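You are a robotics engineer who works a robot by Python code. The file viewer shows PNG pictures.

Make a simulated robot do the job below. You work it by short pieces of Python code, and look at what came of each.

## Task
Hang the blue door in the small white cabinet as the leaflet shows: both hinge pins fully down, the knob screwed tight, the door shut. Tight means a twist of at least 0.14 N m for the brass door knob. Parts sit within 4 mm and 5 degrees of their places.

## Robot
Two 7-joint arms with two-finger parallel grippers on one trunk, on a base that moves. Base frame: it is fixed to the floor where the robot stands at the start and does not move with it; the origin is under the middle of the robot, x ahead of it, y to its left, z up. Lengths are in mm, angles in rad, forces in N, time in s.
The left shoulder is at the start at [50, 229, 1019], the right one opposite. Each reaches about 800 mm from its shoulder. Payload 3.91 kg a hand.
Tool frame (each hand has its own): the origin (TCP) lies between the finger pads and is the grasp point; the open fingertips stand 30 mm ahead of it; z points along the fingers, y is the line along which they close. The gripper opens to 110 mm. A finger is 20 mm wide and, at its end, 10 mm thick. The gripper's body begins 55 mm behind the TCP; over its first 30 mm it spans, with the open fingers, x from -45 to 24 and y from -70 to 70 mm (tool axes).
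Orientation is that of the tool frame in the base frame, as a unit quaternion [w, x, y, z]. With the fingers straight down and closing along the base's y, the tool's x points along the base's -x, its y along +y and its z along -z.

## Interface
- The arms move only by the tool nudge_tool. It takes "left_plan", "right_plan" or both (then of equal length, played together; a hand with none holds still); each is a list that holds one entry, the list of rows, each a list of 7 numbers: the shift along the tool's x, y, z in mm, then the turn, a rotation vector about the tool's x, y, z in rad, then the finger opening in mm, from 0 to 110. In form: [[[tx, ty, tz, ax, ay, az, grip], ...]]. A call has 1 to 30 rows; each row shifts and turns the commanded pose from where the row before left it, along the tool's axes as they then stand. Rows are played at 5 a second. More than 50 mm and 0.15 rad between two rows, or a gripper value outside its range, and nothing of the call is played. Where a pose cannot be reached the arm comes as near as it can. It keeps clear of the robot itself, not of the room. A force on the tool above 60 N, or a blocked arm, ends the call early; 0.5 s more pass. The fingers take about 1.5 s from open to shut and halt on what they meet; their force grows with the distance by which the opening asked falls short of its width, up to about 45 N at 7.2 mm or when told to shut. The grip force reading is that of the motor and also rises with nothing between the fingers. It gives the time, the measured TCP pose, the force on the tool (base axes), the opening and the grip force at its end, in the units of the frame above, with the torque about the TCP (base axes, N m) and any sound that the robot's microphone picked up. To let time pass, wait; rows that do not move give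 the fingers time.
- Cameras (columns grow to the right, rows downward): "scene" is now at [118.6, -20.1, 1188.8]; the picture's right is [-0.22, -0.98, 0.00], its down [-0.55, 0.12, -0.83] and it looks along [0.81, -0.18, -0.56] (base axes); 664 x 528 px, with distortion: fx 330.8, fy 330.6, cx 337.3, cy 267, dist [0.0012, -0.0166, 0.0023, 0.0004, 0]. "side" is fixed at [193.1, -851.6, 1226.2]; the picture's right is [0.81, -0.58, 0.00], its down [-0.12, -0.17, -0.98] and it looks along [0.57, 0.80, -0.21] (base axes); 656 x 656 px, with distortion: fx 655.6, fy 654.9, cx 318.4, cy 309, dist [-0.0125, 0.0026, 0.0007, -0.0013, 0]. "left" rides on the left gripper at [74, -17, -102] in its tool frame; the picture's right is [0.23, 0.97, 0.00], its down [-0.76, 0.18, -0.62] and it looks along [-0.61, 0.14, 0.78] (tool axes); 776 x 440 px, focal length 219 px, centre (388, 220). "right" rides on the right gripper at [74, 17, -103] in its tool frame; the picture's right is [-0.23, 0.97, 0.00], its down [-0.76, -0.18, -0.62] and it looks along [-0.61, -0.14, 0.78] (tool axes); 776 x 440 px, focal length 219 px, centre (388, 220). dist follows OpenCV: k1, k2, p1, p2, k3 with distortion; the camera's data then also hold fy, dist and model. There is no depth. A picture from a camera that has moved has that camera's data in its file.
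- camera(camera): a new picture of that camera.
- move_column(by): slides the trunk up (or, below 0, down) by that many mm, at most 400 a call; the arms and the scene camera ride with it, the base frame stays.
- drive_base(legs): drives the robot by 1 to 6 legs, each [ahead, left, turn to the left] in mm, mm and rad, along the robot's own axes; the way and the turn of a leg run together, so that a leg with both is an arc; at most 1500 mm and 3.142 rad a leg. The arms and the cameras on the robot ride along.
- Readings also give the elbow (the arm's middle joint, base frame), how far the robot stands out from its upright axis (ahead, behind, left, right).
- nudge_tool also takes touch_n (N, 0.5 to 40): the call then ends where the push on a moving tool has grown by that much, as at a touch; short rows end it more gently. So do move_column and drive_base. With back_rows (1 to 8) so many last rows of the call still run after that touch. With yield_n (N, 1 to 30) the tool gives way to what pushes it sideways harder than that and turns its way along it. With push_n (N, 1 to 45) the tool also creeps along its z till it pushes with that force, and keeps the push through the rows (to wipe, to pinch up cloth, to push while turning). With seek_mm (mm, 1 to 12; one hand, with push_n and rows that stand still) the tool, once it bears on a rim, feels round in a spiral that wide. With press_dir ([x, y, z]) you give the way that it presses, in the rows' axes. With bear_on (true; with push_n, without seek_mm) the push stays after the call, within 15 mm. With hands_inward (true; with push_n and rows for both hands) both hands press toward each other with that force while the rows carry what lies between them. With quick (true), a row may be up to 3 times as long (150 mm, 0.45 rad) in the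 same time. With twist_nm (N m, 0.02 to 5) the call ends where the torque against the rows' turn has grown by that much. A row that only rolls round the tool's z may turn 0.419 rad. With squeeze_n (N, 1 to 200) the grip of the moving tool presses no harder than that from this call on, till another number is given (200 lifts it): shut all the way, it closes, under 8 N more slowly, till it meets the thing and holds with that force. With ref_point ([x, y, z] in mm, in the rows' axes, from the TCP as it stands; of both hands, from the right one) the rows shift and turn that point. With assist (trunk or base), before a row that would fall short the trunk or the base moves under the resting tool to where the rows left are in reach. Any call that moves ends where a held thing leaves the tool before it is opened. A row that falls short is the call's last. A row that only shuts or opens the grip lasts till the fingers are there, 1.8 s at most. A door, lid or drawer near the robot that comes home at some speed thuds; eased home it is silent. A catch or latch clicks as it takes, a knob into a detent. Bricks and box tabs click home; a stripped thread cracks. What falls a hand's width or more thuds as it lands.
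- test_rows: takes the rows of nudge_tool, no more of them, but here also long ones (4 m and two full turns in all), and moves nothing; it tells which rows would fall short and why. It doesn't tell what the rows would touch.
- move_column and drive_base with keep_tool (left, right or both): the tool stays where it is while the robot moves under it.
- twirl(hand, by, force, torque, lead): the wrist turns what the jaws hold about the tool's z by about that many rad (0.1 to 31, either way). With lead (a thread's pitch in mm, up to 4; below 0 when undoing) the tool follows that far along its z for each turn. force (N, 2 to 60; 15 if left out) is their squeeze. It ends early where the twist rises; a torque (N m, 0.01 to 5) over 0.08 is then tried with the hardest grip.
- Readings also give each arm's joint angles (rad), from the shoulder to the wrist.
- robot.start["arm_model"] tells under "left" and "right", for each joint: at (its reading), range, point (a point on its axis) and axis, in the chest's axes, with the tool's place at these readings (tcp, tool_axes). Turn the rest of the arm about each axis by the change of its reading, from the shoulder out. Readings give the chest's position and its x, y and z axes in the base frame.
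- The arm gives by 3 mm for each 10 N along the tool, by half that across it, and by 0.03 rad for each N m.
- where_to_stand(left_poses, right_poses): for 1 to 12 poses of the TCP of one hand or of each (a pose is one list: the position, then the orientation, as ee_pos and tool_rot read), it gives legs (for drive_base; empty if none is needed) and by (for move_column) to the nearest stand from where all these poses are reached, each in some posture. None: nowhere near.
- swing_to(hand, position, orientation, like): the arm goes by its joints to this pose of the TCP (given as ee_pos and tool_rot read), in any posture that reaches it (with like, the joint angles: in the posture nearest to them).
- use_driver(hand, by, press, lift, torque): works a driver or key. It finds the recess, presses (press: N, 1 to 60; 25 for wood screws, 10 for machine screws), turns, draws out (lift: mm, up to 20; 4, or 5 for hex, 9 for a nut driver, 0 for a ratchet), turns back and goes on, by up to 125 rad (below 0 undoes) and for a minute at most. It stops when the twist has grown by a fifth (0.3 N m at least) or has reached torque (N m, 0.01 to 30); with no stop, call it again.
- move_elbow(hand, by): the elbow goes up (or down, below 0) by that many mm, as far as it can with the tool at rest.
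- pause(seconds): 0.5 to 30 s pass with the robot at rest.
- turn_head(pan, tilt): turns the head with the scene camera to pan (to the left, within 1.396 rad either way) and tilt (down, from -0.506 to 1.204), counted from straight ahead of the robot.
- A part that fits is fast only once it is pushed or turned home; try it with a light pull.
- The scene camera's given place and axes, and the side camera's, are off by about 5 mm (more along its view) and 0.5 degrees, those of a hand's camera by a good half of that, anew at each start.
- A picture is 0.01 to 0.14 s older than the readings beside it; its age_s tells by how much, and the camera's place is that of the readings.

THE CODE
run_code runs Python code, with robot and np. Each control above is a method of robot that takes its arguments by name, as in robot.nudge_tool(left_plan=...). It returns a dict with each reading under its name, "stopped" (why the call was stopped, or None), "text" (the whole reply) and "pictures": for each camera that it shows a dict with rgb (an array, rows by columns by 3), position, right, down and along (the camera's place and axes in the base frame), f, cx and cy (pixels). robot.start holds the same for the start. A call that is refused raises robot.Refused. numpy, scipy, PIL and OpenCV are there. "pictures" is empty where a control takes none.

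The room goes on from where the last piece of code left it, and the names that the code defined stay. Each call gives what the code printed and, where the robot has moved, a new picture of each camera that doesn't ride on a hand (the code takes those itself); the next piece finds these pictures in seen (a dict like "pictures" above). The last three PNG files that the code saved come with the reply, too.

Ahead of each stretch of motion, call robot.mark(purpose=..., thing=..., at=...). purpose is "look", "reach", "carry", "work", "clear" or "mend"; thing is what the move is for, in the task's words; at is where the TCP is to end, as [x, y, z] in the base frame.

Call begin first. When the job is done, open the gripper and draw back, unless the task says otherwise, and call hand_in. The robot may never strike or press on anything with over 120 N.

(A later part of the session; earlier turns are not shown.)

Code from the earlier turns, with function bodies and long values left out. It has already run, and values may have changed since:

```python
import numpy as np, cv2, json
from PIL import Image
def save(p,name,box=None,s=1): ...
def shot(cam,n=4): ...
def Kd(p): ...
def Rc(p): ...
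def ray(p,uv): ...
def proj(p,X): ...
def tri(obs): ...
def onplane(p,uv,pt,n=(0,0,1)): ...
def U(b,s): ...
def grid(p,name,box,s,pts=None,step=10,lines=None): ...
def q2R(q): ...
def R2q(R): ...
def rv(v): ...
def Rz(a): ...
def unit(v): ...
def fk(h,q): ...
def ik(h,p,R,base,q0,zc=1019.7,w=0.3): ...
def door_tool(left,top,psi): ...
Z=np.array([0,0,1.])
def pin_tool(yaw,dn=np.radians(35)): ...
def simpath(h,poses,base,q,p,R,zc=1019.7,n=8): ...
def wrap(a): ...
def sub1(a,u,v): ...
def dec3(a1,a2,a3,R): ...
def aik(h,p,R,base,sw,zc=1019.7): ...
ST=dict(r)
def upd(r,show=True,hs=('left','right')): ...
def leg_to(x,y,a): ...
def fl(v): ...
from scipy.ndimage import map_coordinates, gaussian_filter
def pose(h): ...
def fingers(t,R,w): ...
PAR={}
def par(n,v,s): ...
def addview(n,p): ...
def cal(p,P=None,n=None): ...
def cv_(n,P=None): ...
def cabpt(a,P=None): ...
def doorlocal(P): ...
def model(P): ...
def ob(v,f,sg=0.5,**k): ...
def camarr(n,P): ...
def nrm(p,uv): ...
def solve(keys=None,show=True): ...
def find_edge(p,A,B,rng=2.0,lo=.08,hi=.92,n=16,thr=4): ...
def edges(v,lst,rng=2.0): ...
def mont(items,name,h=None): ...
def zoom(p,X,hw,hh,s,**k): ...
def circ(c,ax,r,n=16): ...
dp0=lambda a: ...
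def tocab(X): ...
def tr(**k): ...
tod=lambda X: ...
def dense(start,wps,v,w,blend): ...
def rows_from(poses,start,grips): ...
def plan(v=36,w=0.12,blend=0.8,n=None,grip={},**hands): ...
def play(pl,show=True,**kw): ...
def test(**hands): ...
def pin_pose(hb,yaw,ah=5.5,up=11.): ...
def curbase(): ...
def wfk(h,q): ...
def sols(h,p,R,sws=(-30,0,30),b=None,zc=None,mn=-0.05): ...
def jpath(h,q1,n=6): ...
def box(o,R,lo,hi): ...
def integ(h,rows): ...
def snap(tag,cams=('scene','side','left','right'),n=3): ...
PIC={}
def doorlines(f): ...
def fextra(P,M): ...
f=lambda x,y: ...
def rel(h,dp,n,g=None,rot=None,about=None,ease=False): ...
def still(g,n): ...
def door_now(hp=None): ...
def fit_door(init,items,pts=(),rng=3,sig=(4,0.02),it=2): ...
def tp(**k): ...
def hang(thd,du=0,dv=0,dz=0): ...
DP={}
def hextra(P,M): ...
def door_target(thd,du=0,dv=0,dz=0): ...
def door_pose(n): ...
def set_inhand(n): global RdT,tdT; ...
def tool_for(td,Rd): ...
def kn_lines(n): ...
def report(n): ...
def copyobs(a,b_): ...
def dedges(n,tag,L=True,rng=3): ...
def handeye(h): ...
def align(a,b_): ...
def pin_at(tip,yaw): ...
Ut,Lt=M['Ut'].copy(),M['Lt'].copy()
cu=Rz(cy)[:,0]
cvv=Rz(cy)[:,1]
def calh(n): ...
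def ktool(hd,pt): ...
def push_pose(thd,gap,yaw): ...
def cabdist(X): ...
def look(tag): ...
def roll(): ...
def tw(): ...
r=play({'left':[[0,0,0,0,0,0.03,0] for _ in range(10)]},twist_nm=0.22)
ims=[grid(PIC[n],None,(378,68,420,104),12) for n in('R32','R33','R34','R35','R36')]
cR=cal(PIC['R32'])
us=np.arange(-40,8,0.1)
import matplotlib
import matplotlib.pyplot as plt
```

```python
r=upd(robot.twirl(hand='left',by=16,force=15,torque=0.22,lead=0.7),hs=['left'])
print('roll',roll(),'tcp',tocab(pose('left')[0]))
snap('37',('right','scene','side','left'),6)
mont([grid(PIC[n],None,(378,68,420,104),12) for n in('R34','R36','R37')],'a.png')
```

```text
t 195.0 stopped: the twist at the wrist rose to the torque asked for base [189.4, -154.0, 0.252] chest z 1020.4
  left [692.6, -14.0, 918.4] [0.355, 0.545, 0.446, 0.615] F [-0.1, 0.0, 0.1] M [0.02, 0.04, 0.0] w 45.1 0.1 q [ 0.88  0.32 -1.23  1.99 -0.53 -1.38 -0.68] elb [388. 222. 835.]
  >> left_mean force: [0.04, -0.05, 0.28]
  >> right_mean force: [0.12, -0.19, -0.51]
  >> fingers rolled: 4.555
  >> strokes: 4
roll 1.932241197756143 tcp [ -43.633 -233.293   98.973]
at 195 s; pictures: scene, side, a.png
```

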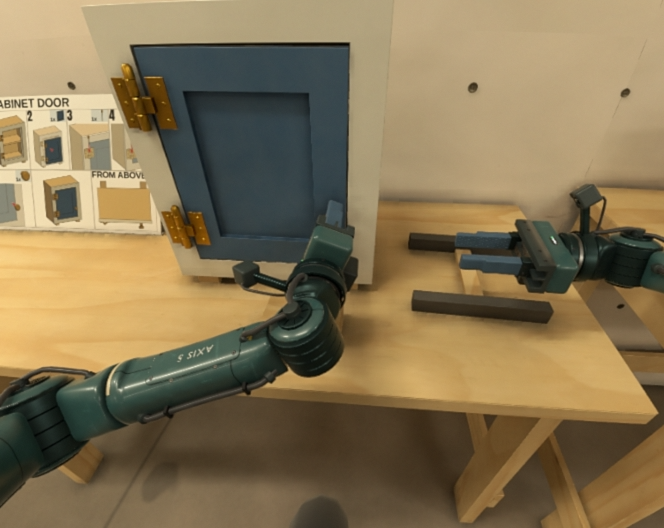

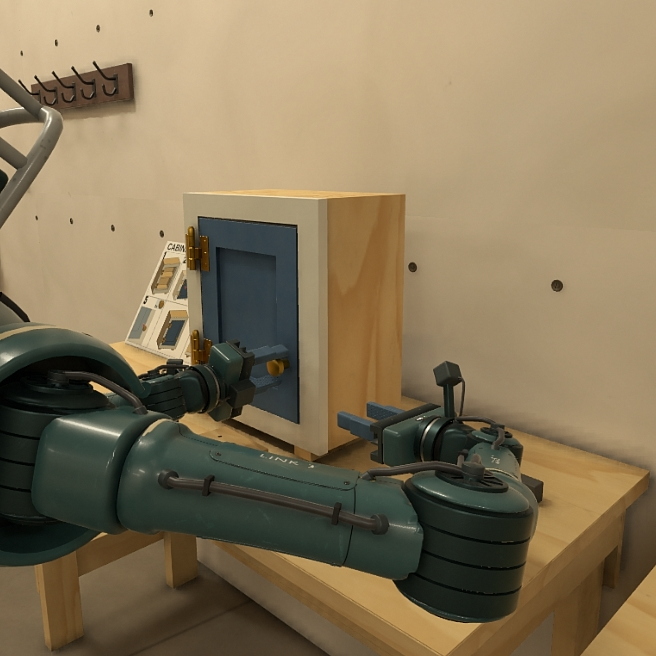

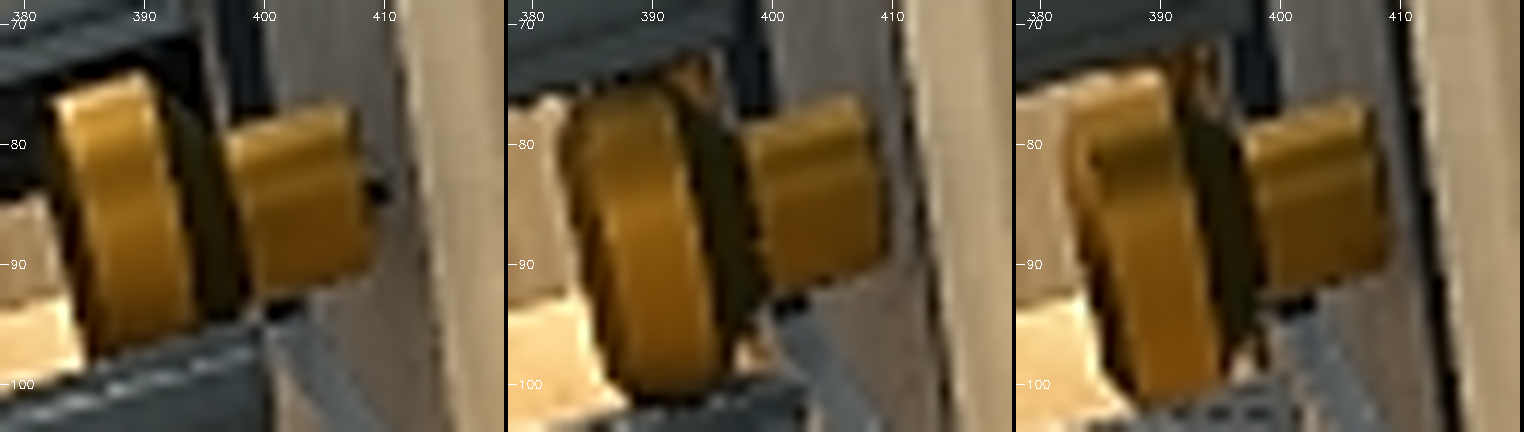

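```python
robot.mark(purpose='work',thing='blue door, by the brass door knob',at=fl(pose('left')[0]+cu*2))
r0=roll()
r=play({'left':still(0,1)+[[0,0,0.6,0,0,0.004,0] for _ in range(5)]+still(0,2)},squeeze_n=14)
print('twist',tw(),'rolled',roll()-r0,'tcp',tocab(pose('left')[0]))
snap('38',('right',),6)
mont([grid(PIC[n],None,(378,68,420,104),12) for n in('R34','R37','R38')],'a.png')
```

```text
t 198.0 stopped: None base [189.4, -154.0, 0.252] chest z 1020.4
  left [694.3, -13.5, 918.3] [0.351, 0.548, 0.444, 0.616] F [-1.3, -0.3, -0.2] M [-0.13, -0.04, 0.02] w 29.0 11.8 q [ 0.89  0.32 -1.23  1.99 -0.52 -1.38 -0.68] elb [390. 220. 839.]
  >> left_mean force: [-0.83, -0.76, -0.02]
  >> right_mean force: [0.47, -0.03, -0.28]
  >> left joints allow a turn about the tool's z of: [3.665, -2.269]
twist 0.13466219776681665 rolled 0.010486992355311475 tcp [ -41.875 -233.071   98.873]
at 198 s; pictures: scene, side, a.png
```

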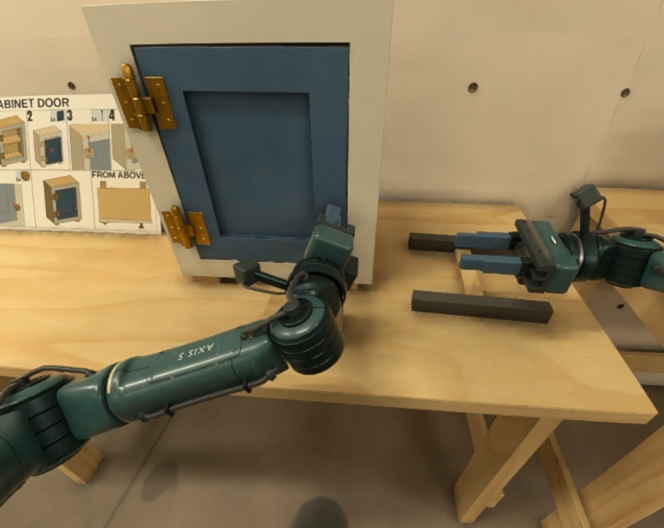

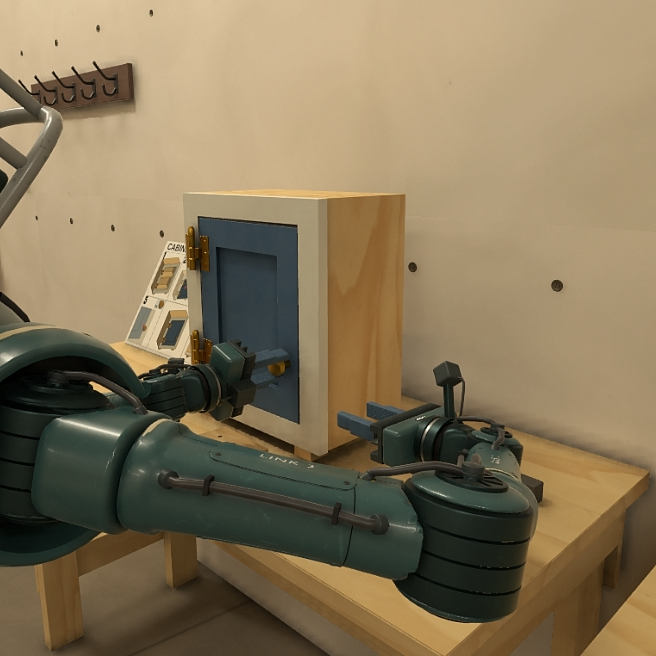

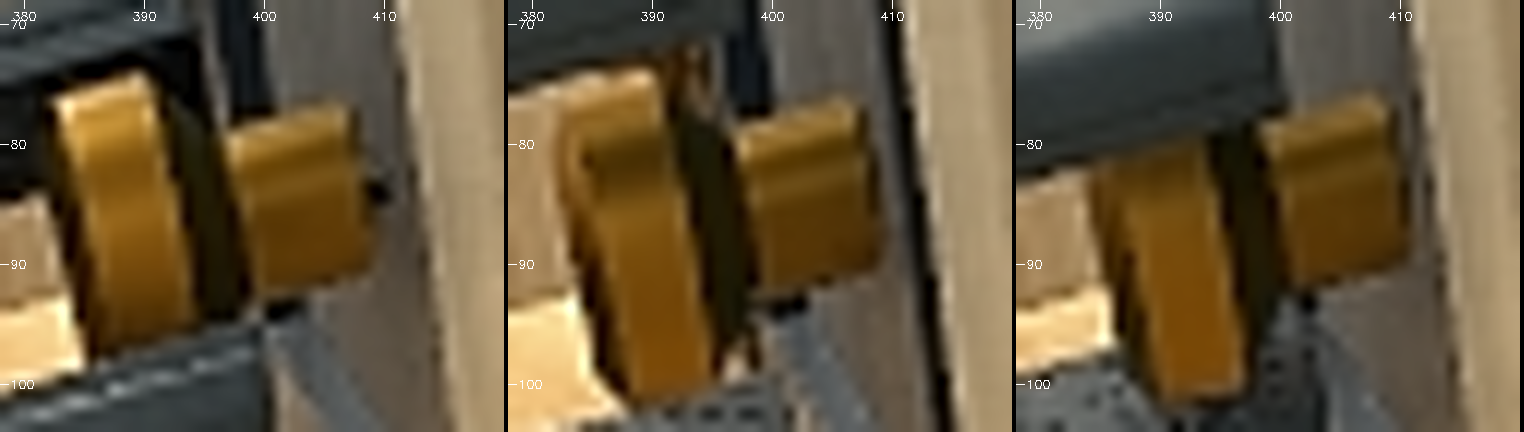

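```python
r=play({'left':[[0,0,0.1,0,0,0.004,0] for _ in range(4)]+still(0,2)})
print('twist',tw(),'rolled',roll()-r0,'tcp',tocab(pose('left')[0]))
```

```text
t 199.3 stopped: None base [189.4, -154.0, 0.252] chest z 1020.4
  left [694.5, -13.4, 918.2] [0.345, 0.552, 0.438, 0.62] F [-3.6, -0.2, -0.2] M [-0.14, -0.04, 0.0] w 29.0 12.7 q [ 0.89  0.33 -1.24  1.98 -0.52 -1.38 -0.7 ] elb [390. 222. 834.]
  >> left_mean force: [-2.0, -0.49, 0.25]
  >> right_mean force: [0.11, -0.28, 0.23]
  >> left joints allow a turn about the tool's z of: [3.665, -2.269]
twist 0.14463150505063638 rolled 0.03081191388309268 tcp [ -41.661 -233.005   98.773]
at 199 s; pictures: scene, side
```

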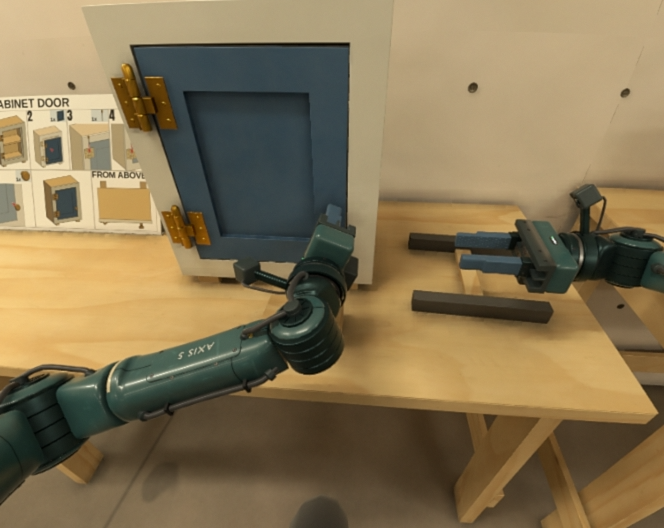

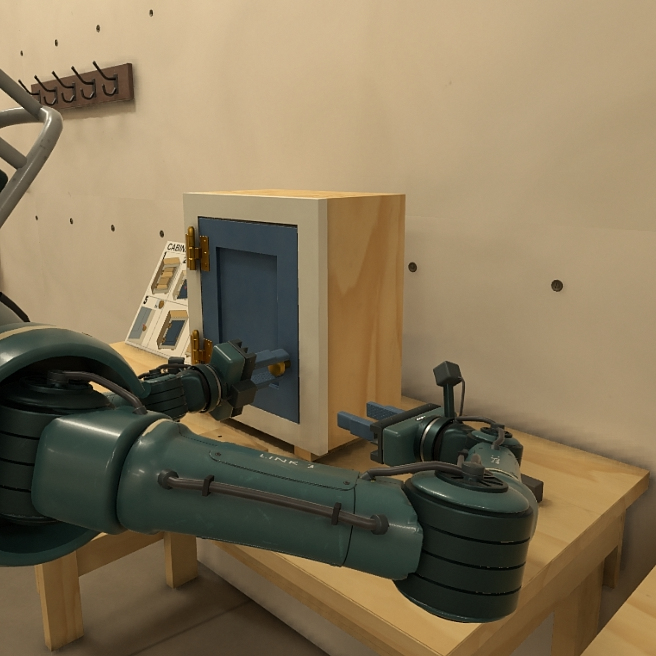

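```python
r=play({'left':still(0,1)+[[0,0,0,0,0,0.004,0] for _ in range(5)]+still(0,1)},squeeze_n=21)
print('twist',tw(),'rolled',roll()-r0,'tcp',tocab(pose('left')[0]))
```

```text
t 200.8 stopped: None base [189.4, -154.0, 0.252] chest z 1020.4
  left [694.5, -13.4, 918.3] [0.341, 0.555, 0.435, 0.621] F [-2.0, -0.4, 0.4] M [-0.22, -0.1, -0.03] w 28.8 21.5 q [ 0.9   0.33 -1.24  1.98 -0.52 -1.38 -0.71] elb [390. 221. 841.]
  >> left joints allow a turn about the tool's z of: [3.665, -2.269]
twist 0.2334250359297498 rolled 0.042412220203645656 tcp [ -41.661 -233.005   98.873]
at 201 s; pictures: scene, side
```

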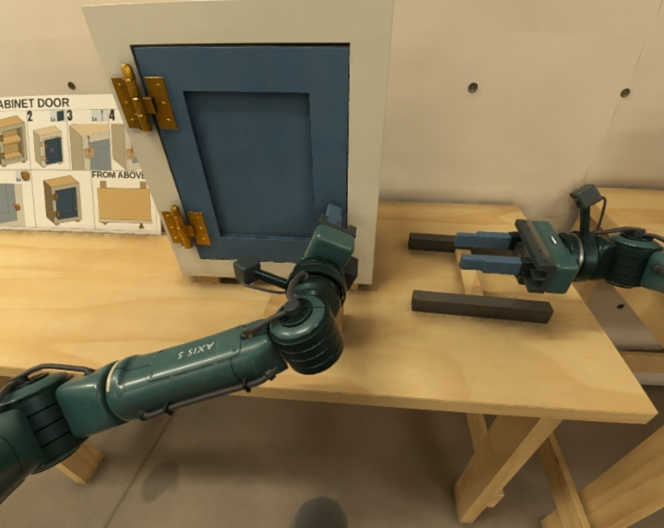

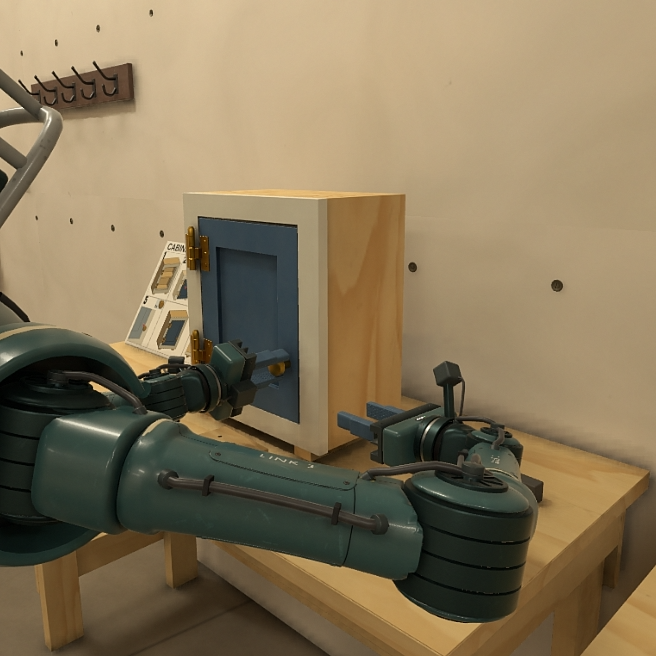

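```python
p,R=pose('left'); wp=[(p-cu*50,R),(p-cu*105-cvv*10+Z*5,Rz(-0.25)@R)]
pl=plan(left=wp,v=18,grip={'left':70}); pl['left']=still(50,1)+pl['left']
tx=robot.test_rows(left_plan=[pl['left']])['text']; print(tx); assert tx.startswith('every')
robot.mark(purpose='clear',thing='brass door knob',at=fl(wp[-1][0]))
r=play(pl,squeeze_n=200)
snap('39',n=6)
mont([zoom(cal(PIC['S39']),Ut-Z*20,28,42,9),zoom(cal(PIC['S39']),Lt-Z*20,28,42,9),zoom(cal(PIC['D39']),Ut-Z*20,14,42,9),zoom(cal(PIC['D39']),Lt-Z*20,14,42,9)],'a.png')
mont([grid(PIC['R39'],None,(350,20,460,180),5),grid(PIC['D39'],None,(170,180,340,460),3)],'b.png')
grid(cal(PIC['L39']),'c.png',(0,0,776,440),2,step=40)
tg=door_target(0,0,0,-1); DP['i']=tg[1]; par('i',np.r_[tg[0],0,0,0],[2,2,2,.01,.005,.02])
for n in('S39','D39'): addview(n,PIC[n])
edges('S39','TL:BL:.05:.25 TR:BR:.1:.8 oTL:oTR'); solve(['v_S39'],False)
edges('S39','ipFL:ipFR ipFL:ipNL',2); edges('D39','ipFL:ipNL:.05:.6 ipFL:ipFR',2); solve(['i','v_S39'],False); report('i'); print(PAR['v_S39'])
```

```text
every row is in reach
t 203.4 stopped: None base [189.4, -154.0, 0.252] chest z 1020.2
  left [595.3, -39.4, 921.4] [0.411, 0.607, 0.36, 0.577] F [0.2, 0.2, -0.2] M [0.02, 0.01, 0.0] w 69.9 0.1 q [ 0.82  0.48 -1.33  2.36 -0.52 -1.37 -0.76] elb [351. 259. 831.]
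  >> left joints allow a turn about the tool's z of: [3.84, -2.443]
U door knuckle - gap centre (u,v,z) [ 1.06 -0.25 -0.55]
L door knuckle - gap centre (u,v,z) [ 0.68  0.96 -0.55]
door up [ 0.002 -0.006  1.   ] open deg 0.0
[-0.09  -0.081 -0.025  0.    -0.    -0.   ]
at 203 s; pictures: scene, side, a.png, b.png, c.png
```

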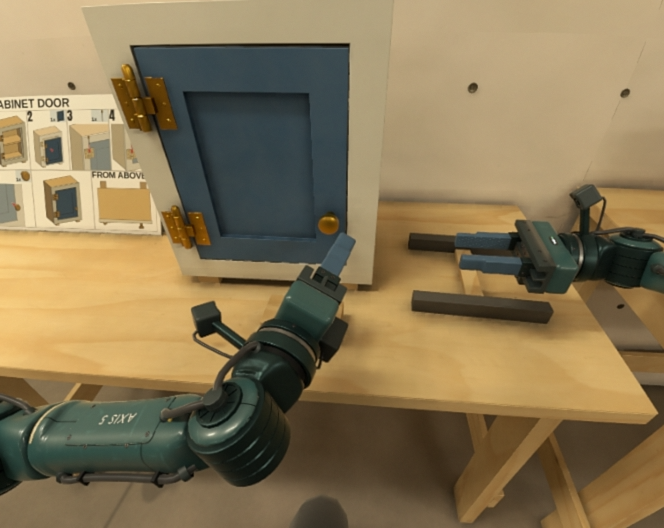

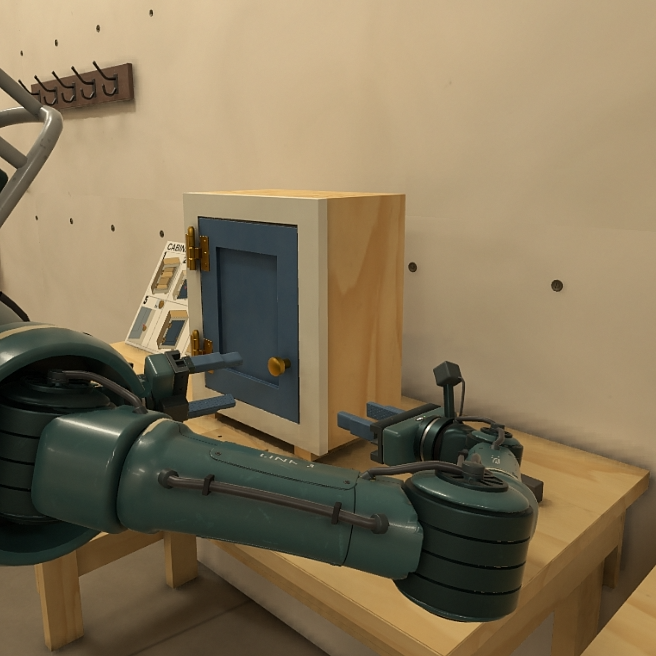

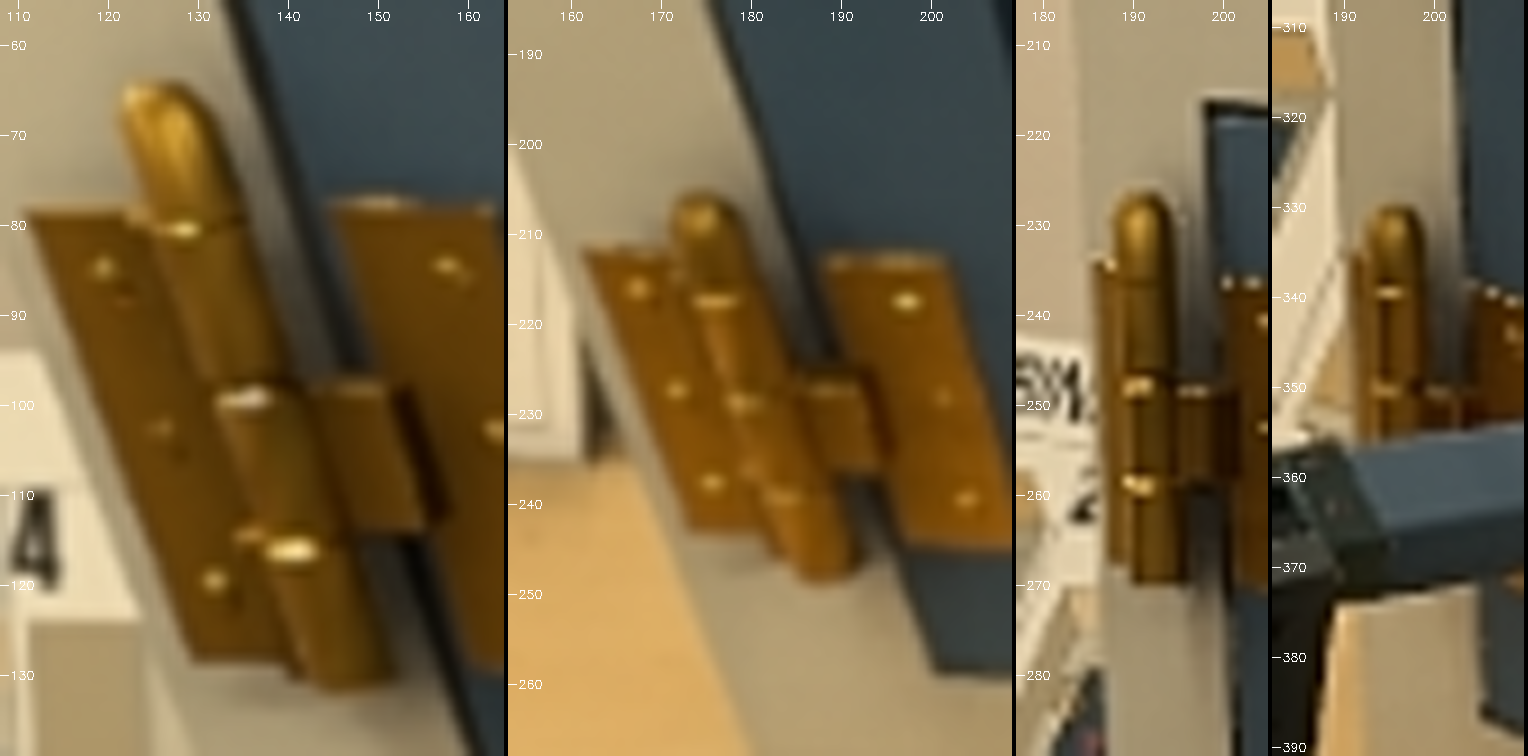

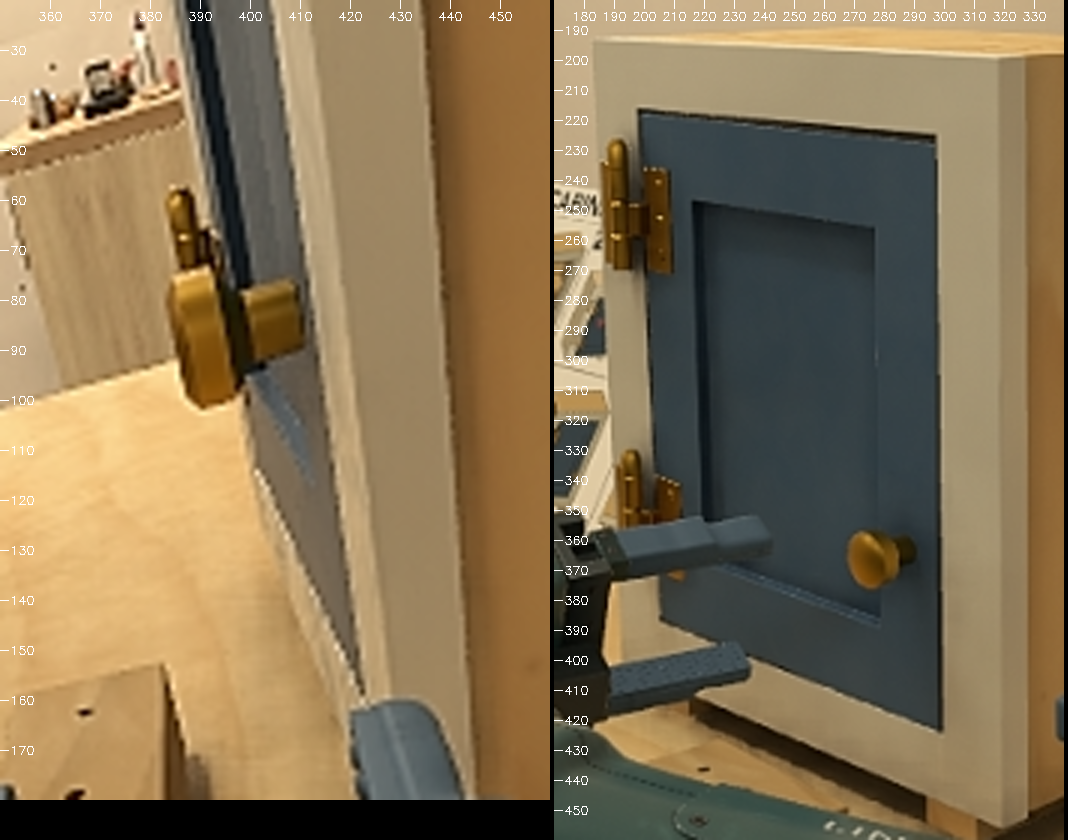

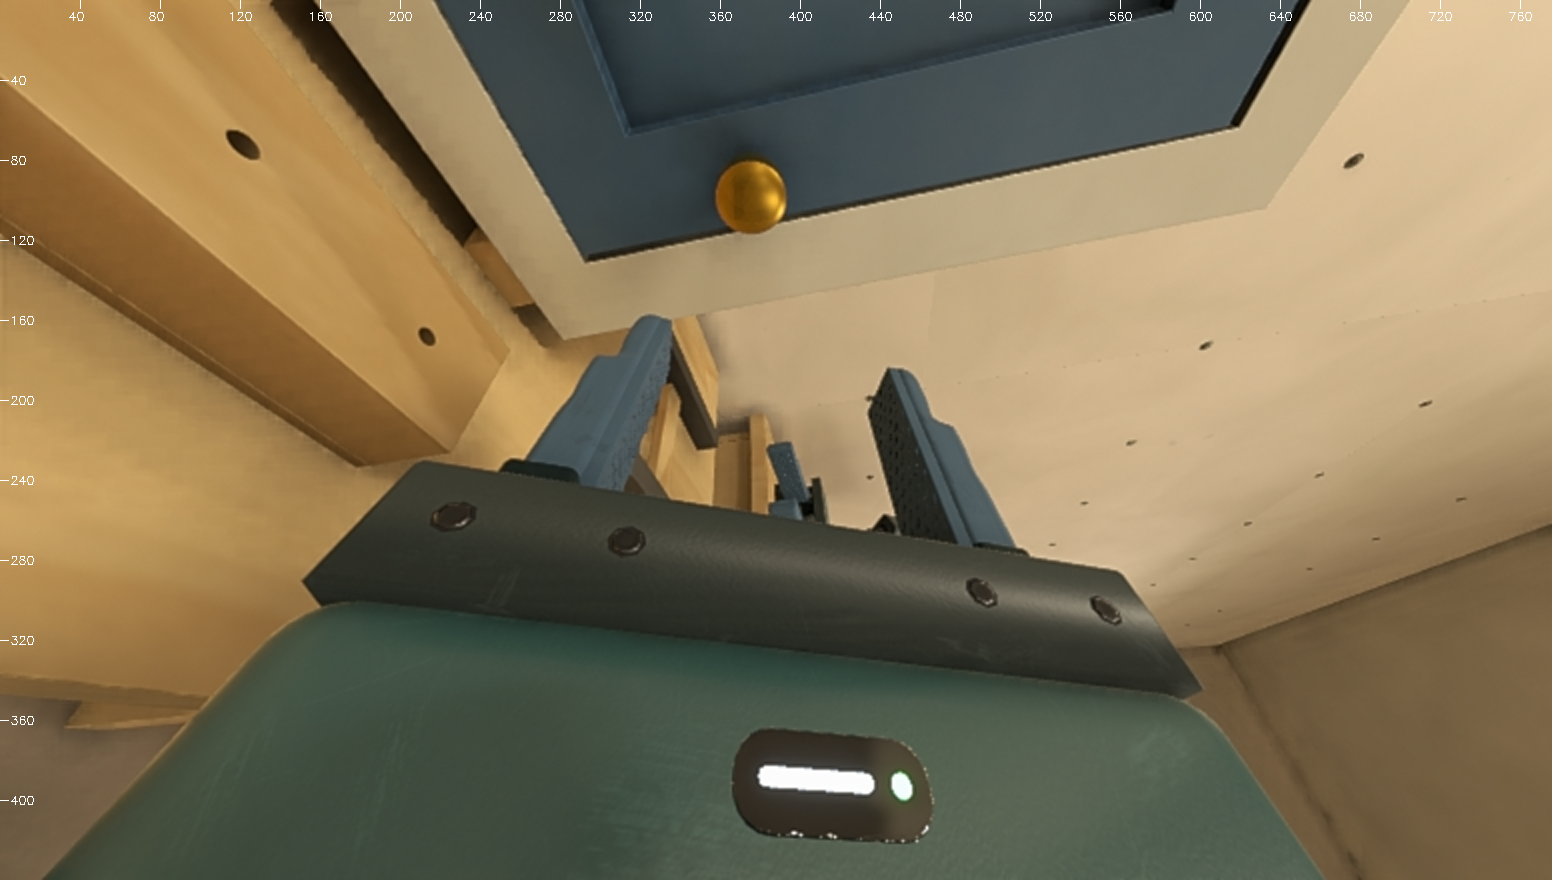

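Request:
hand_in()

```text
Handed in.
```

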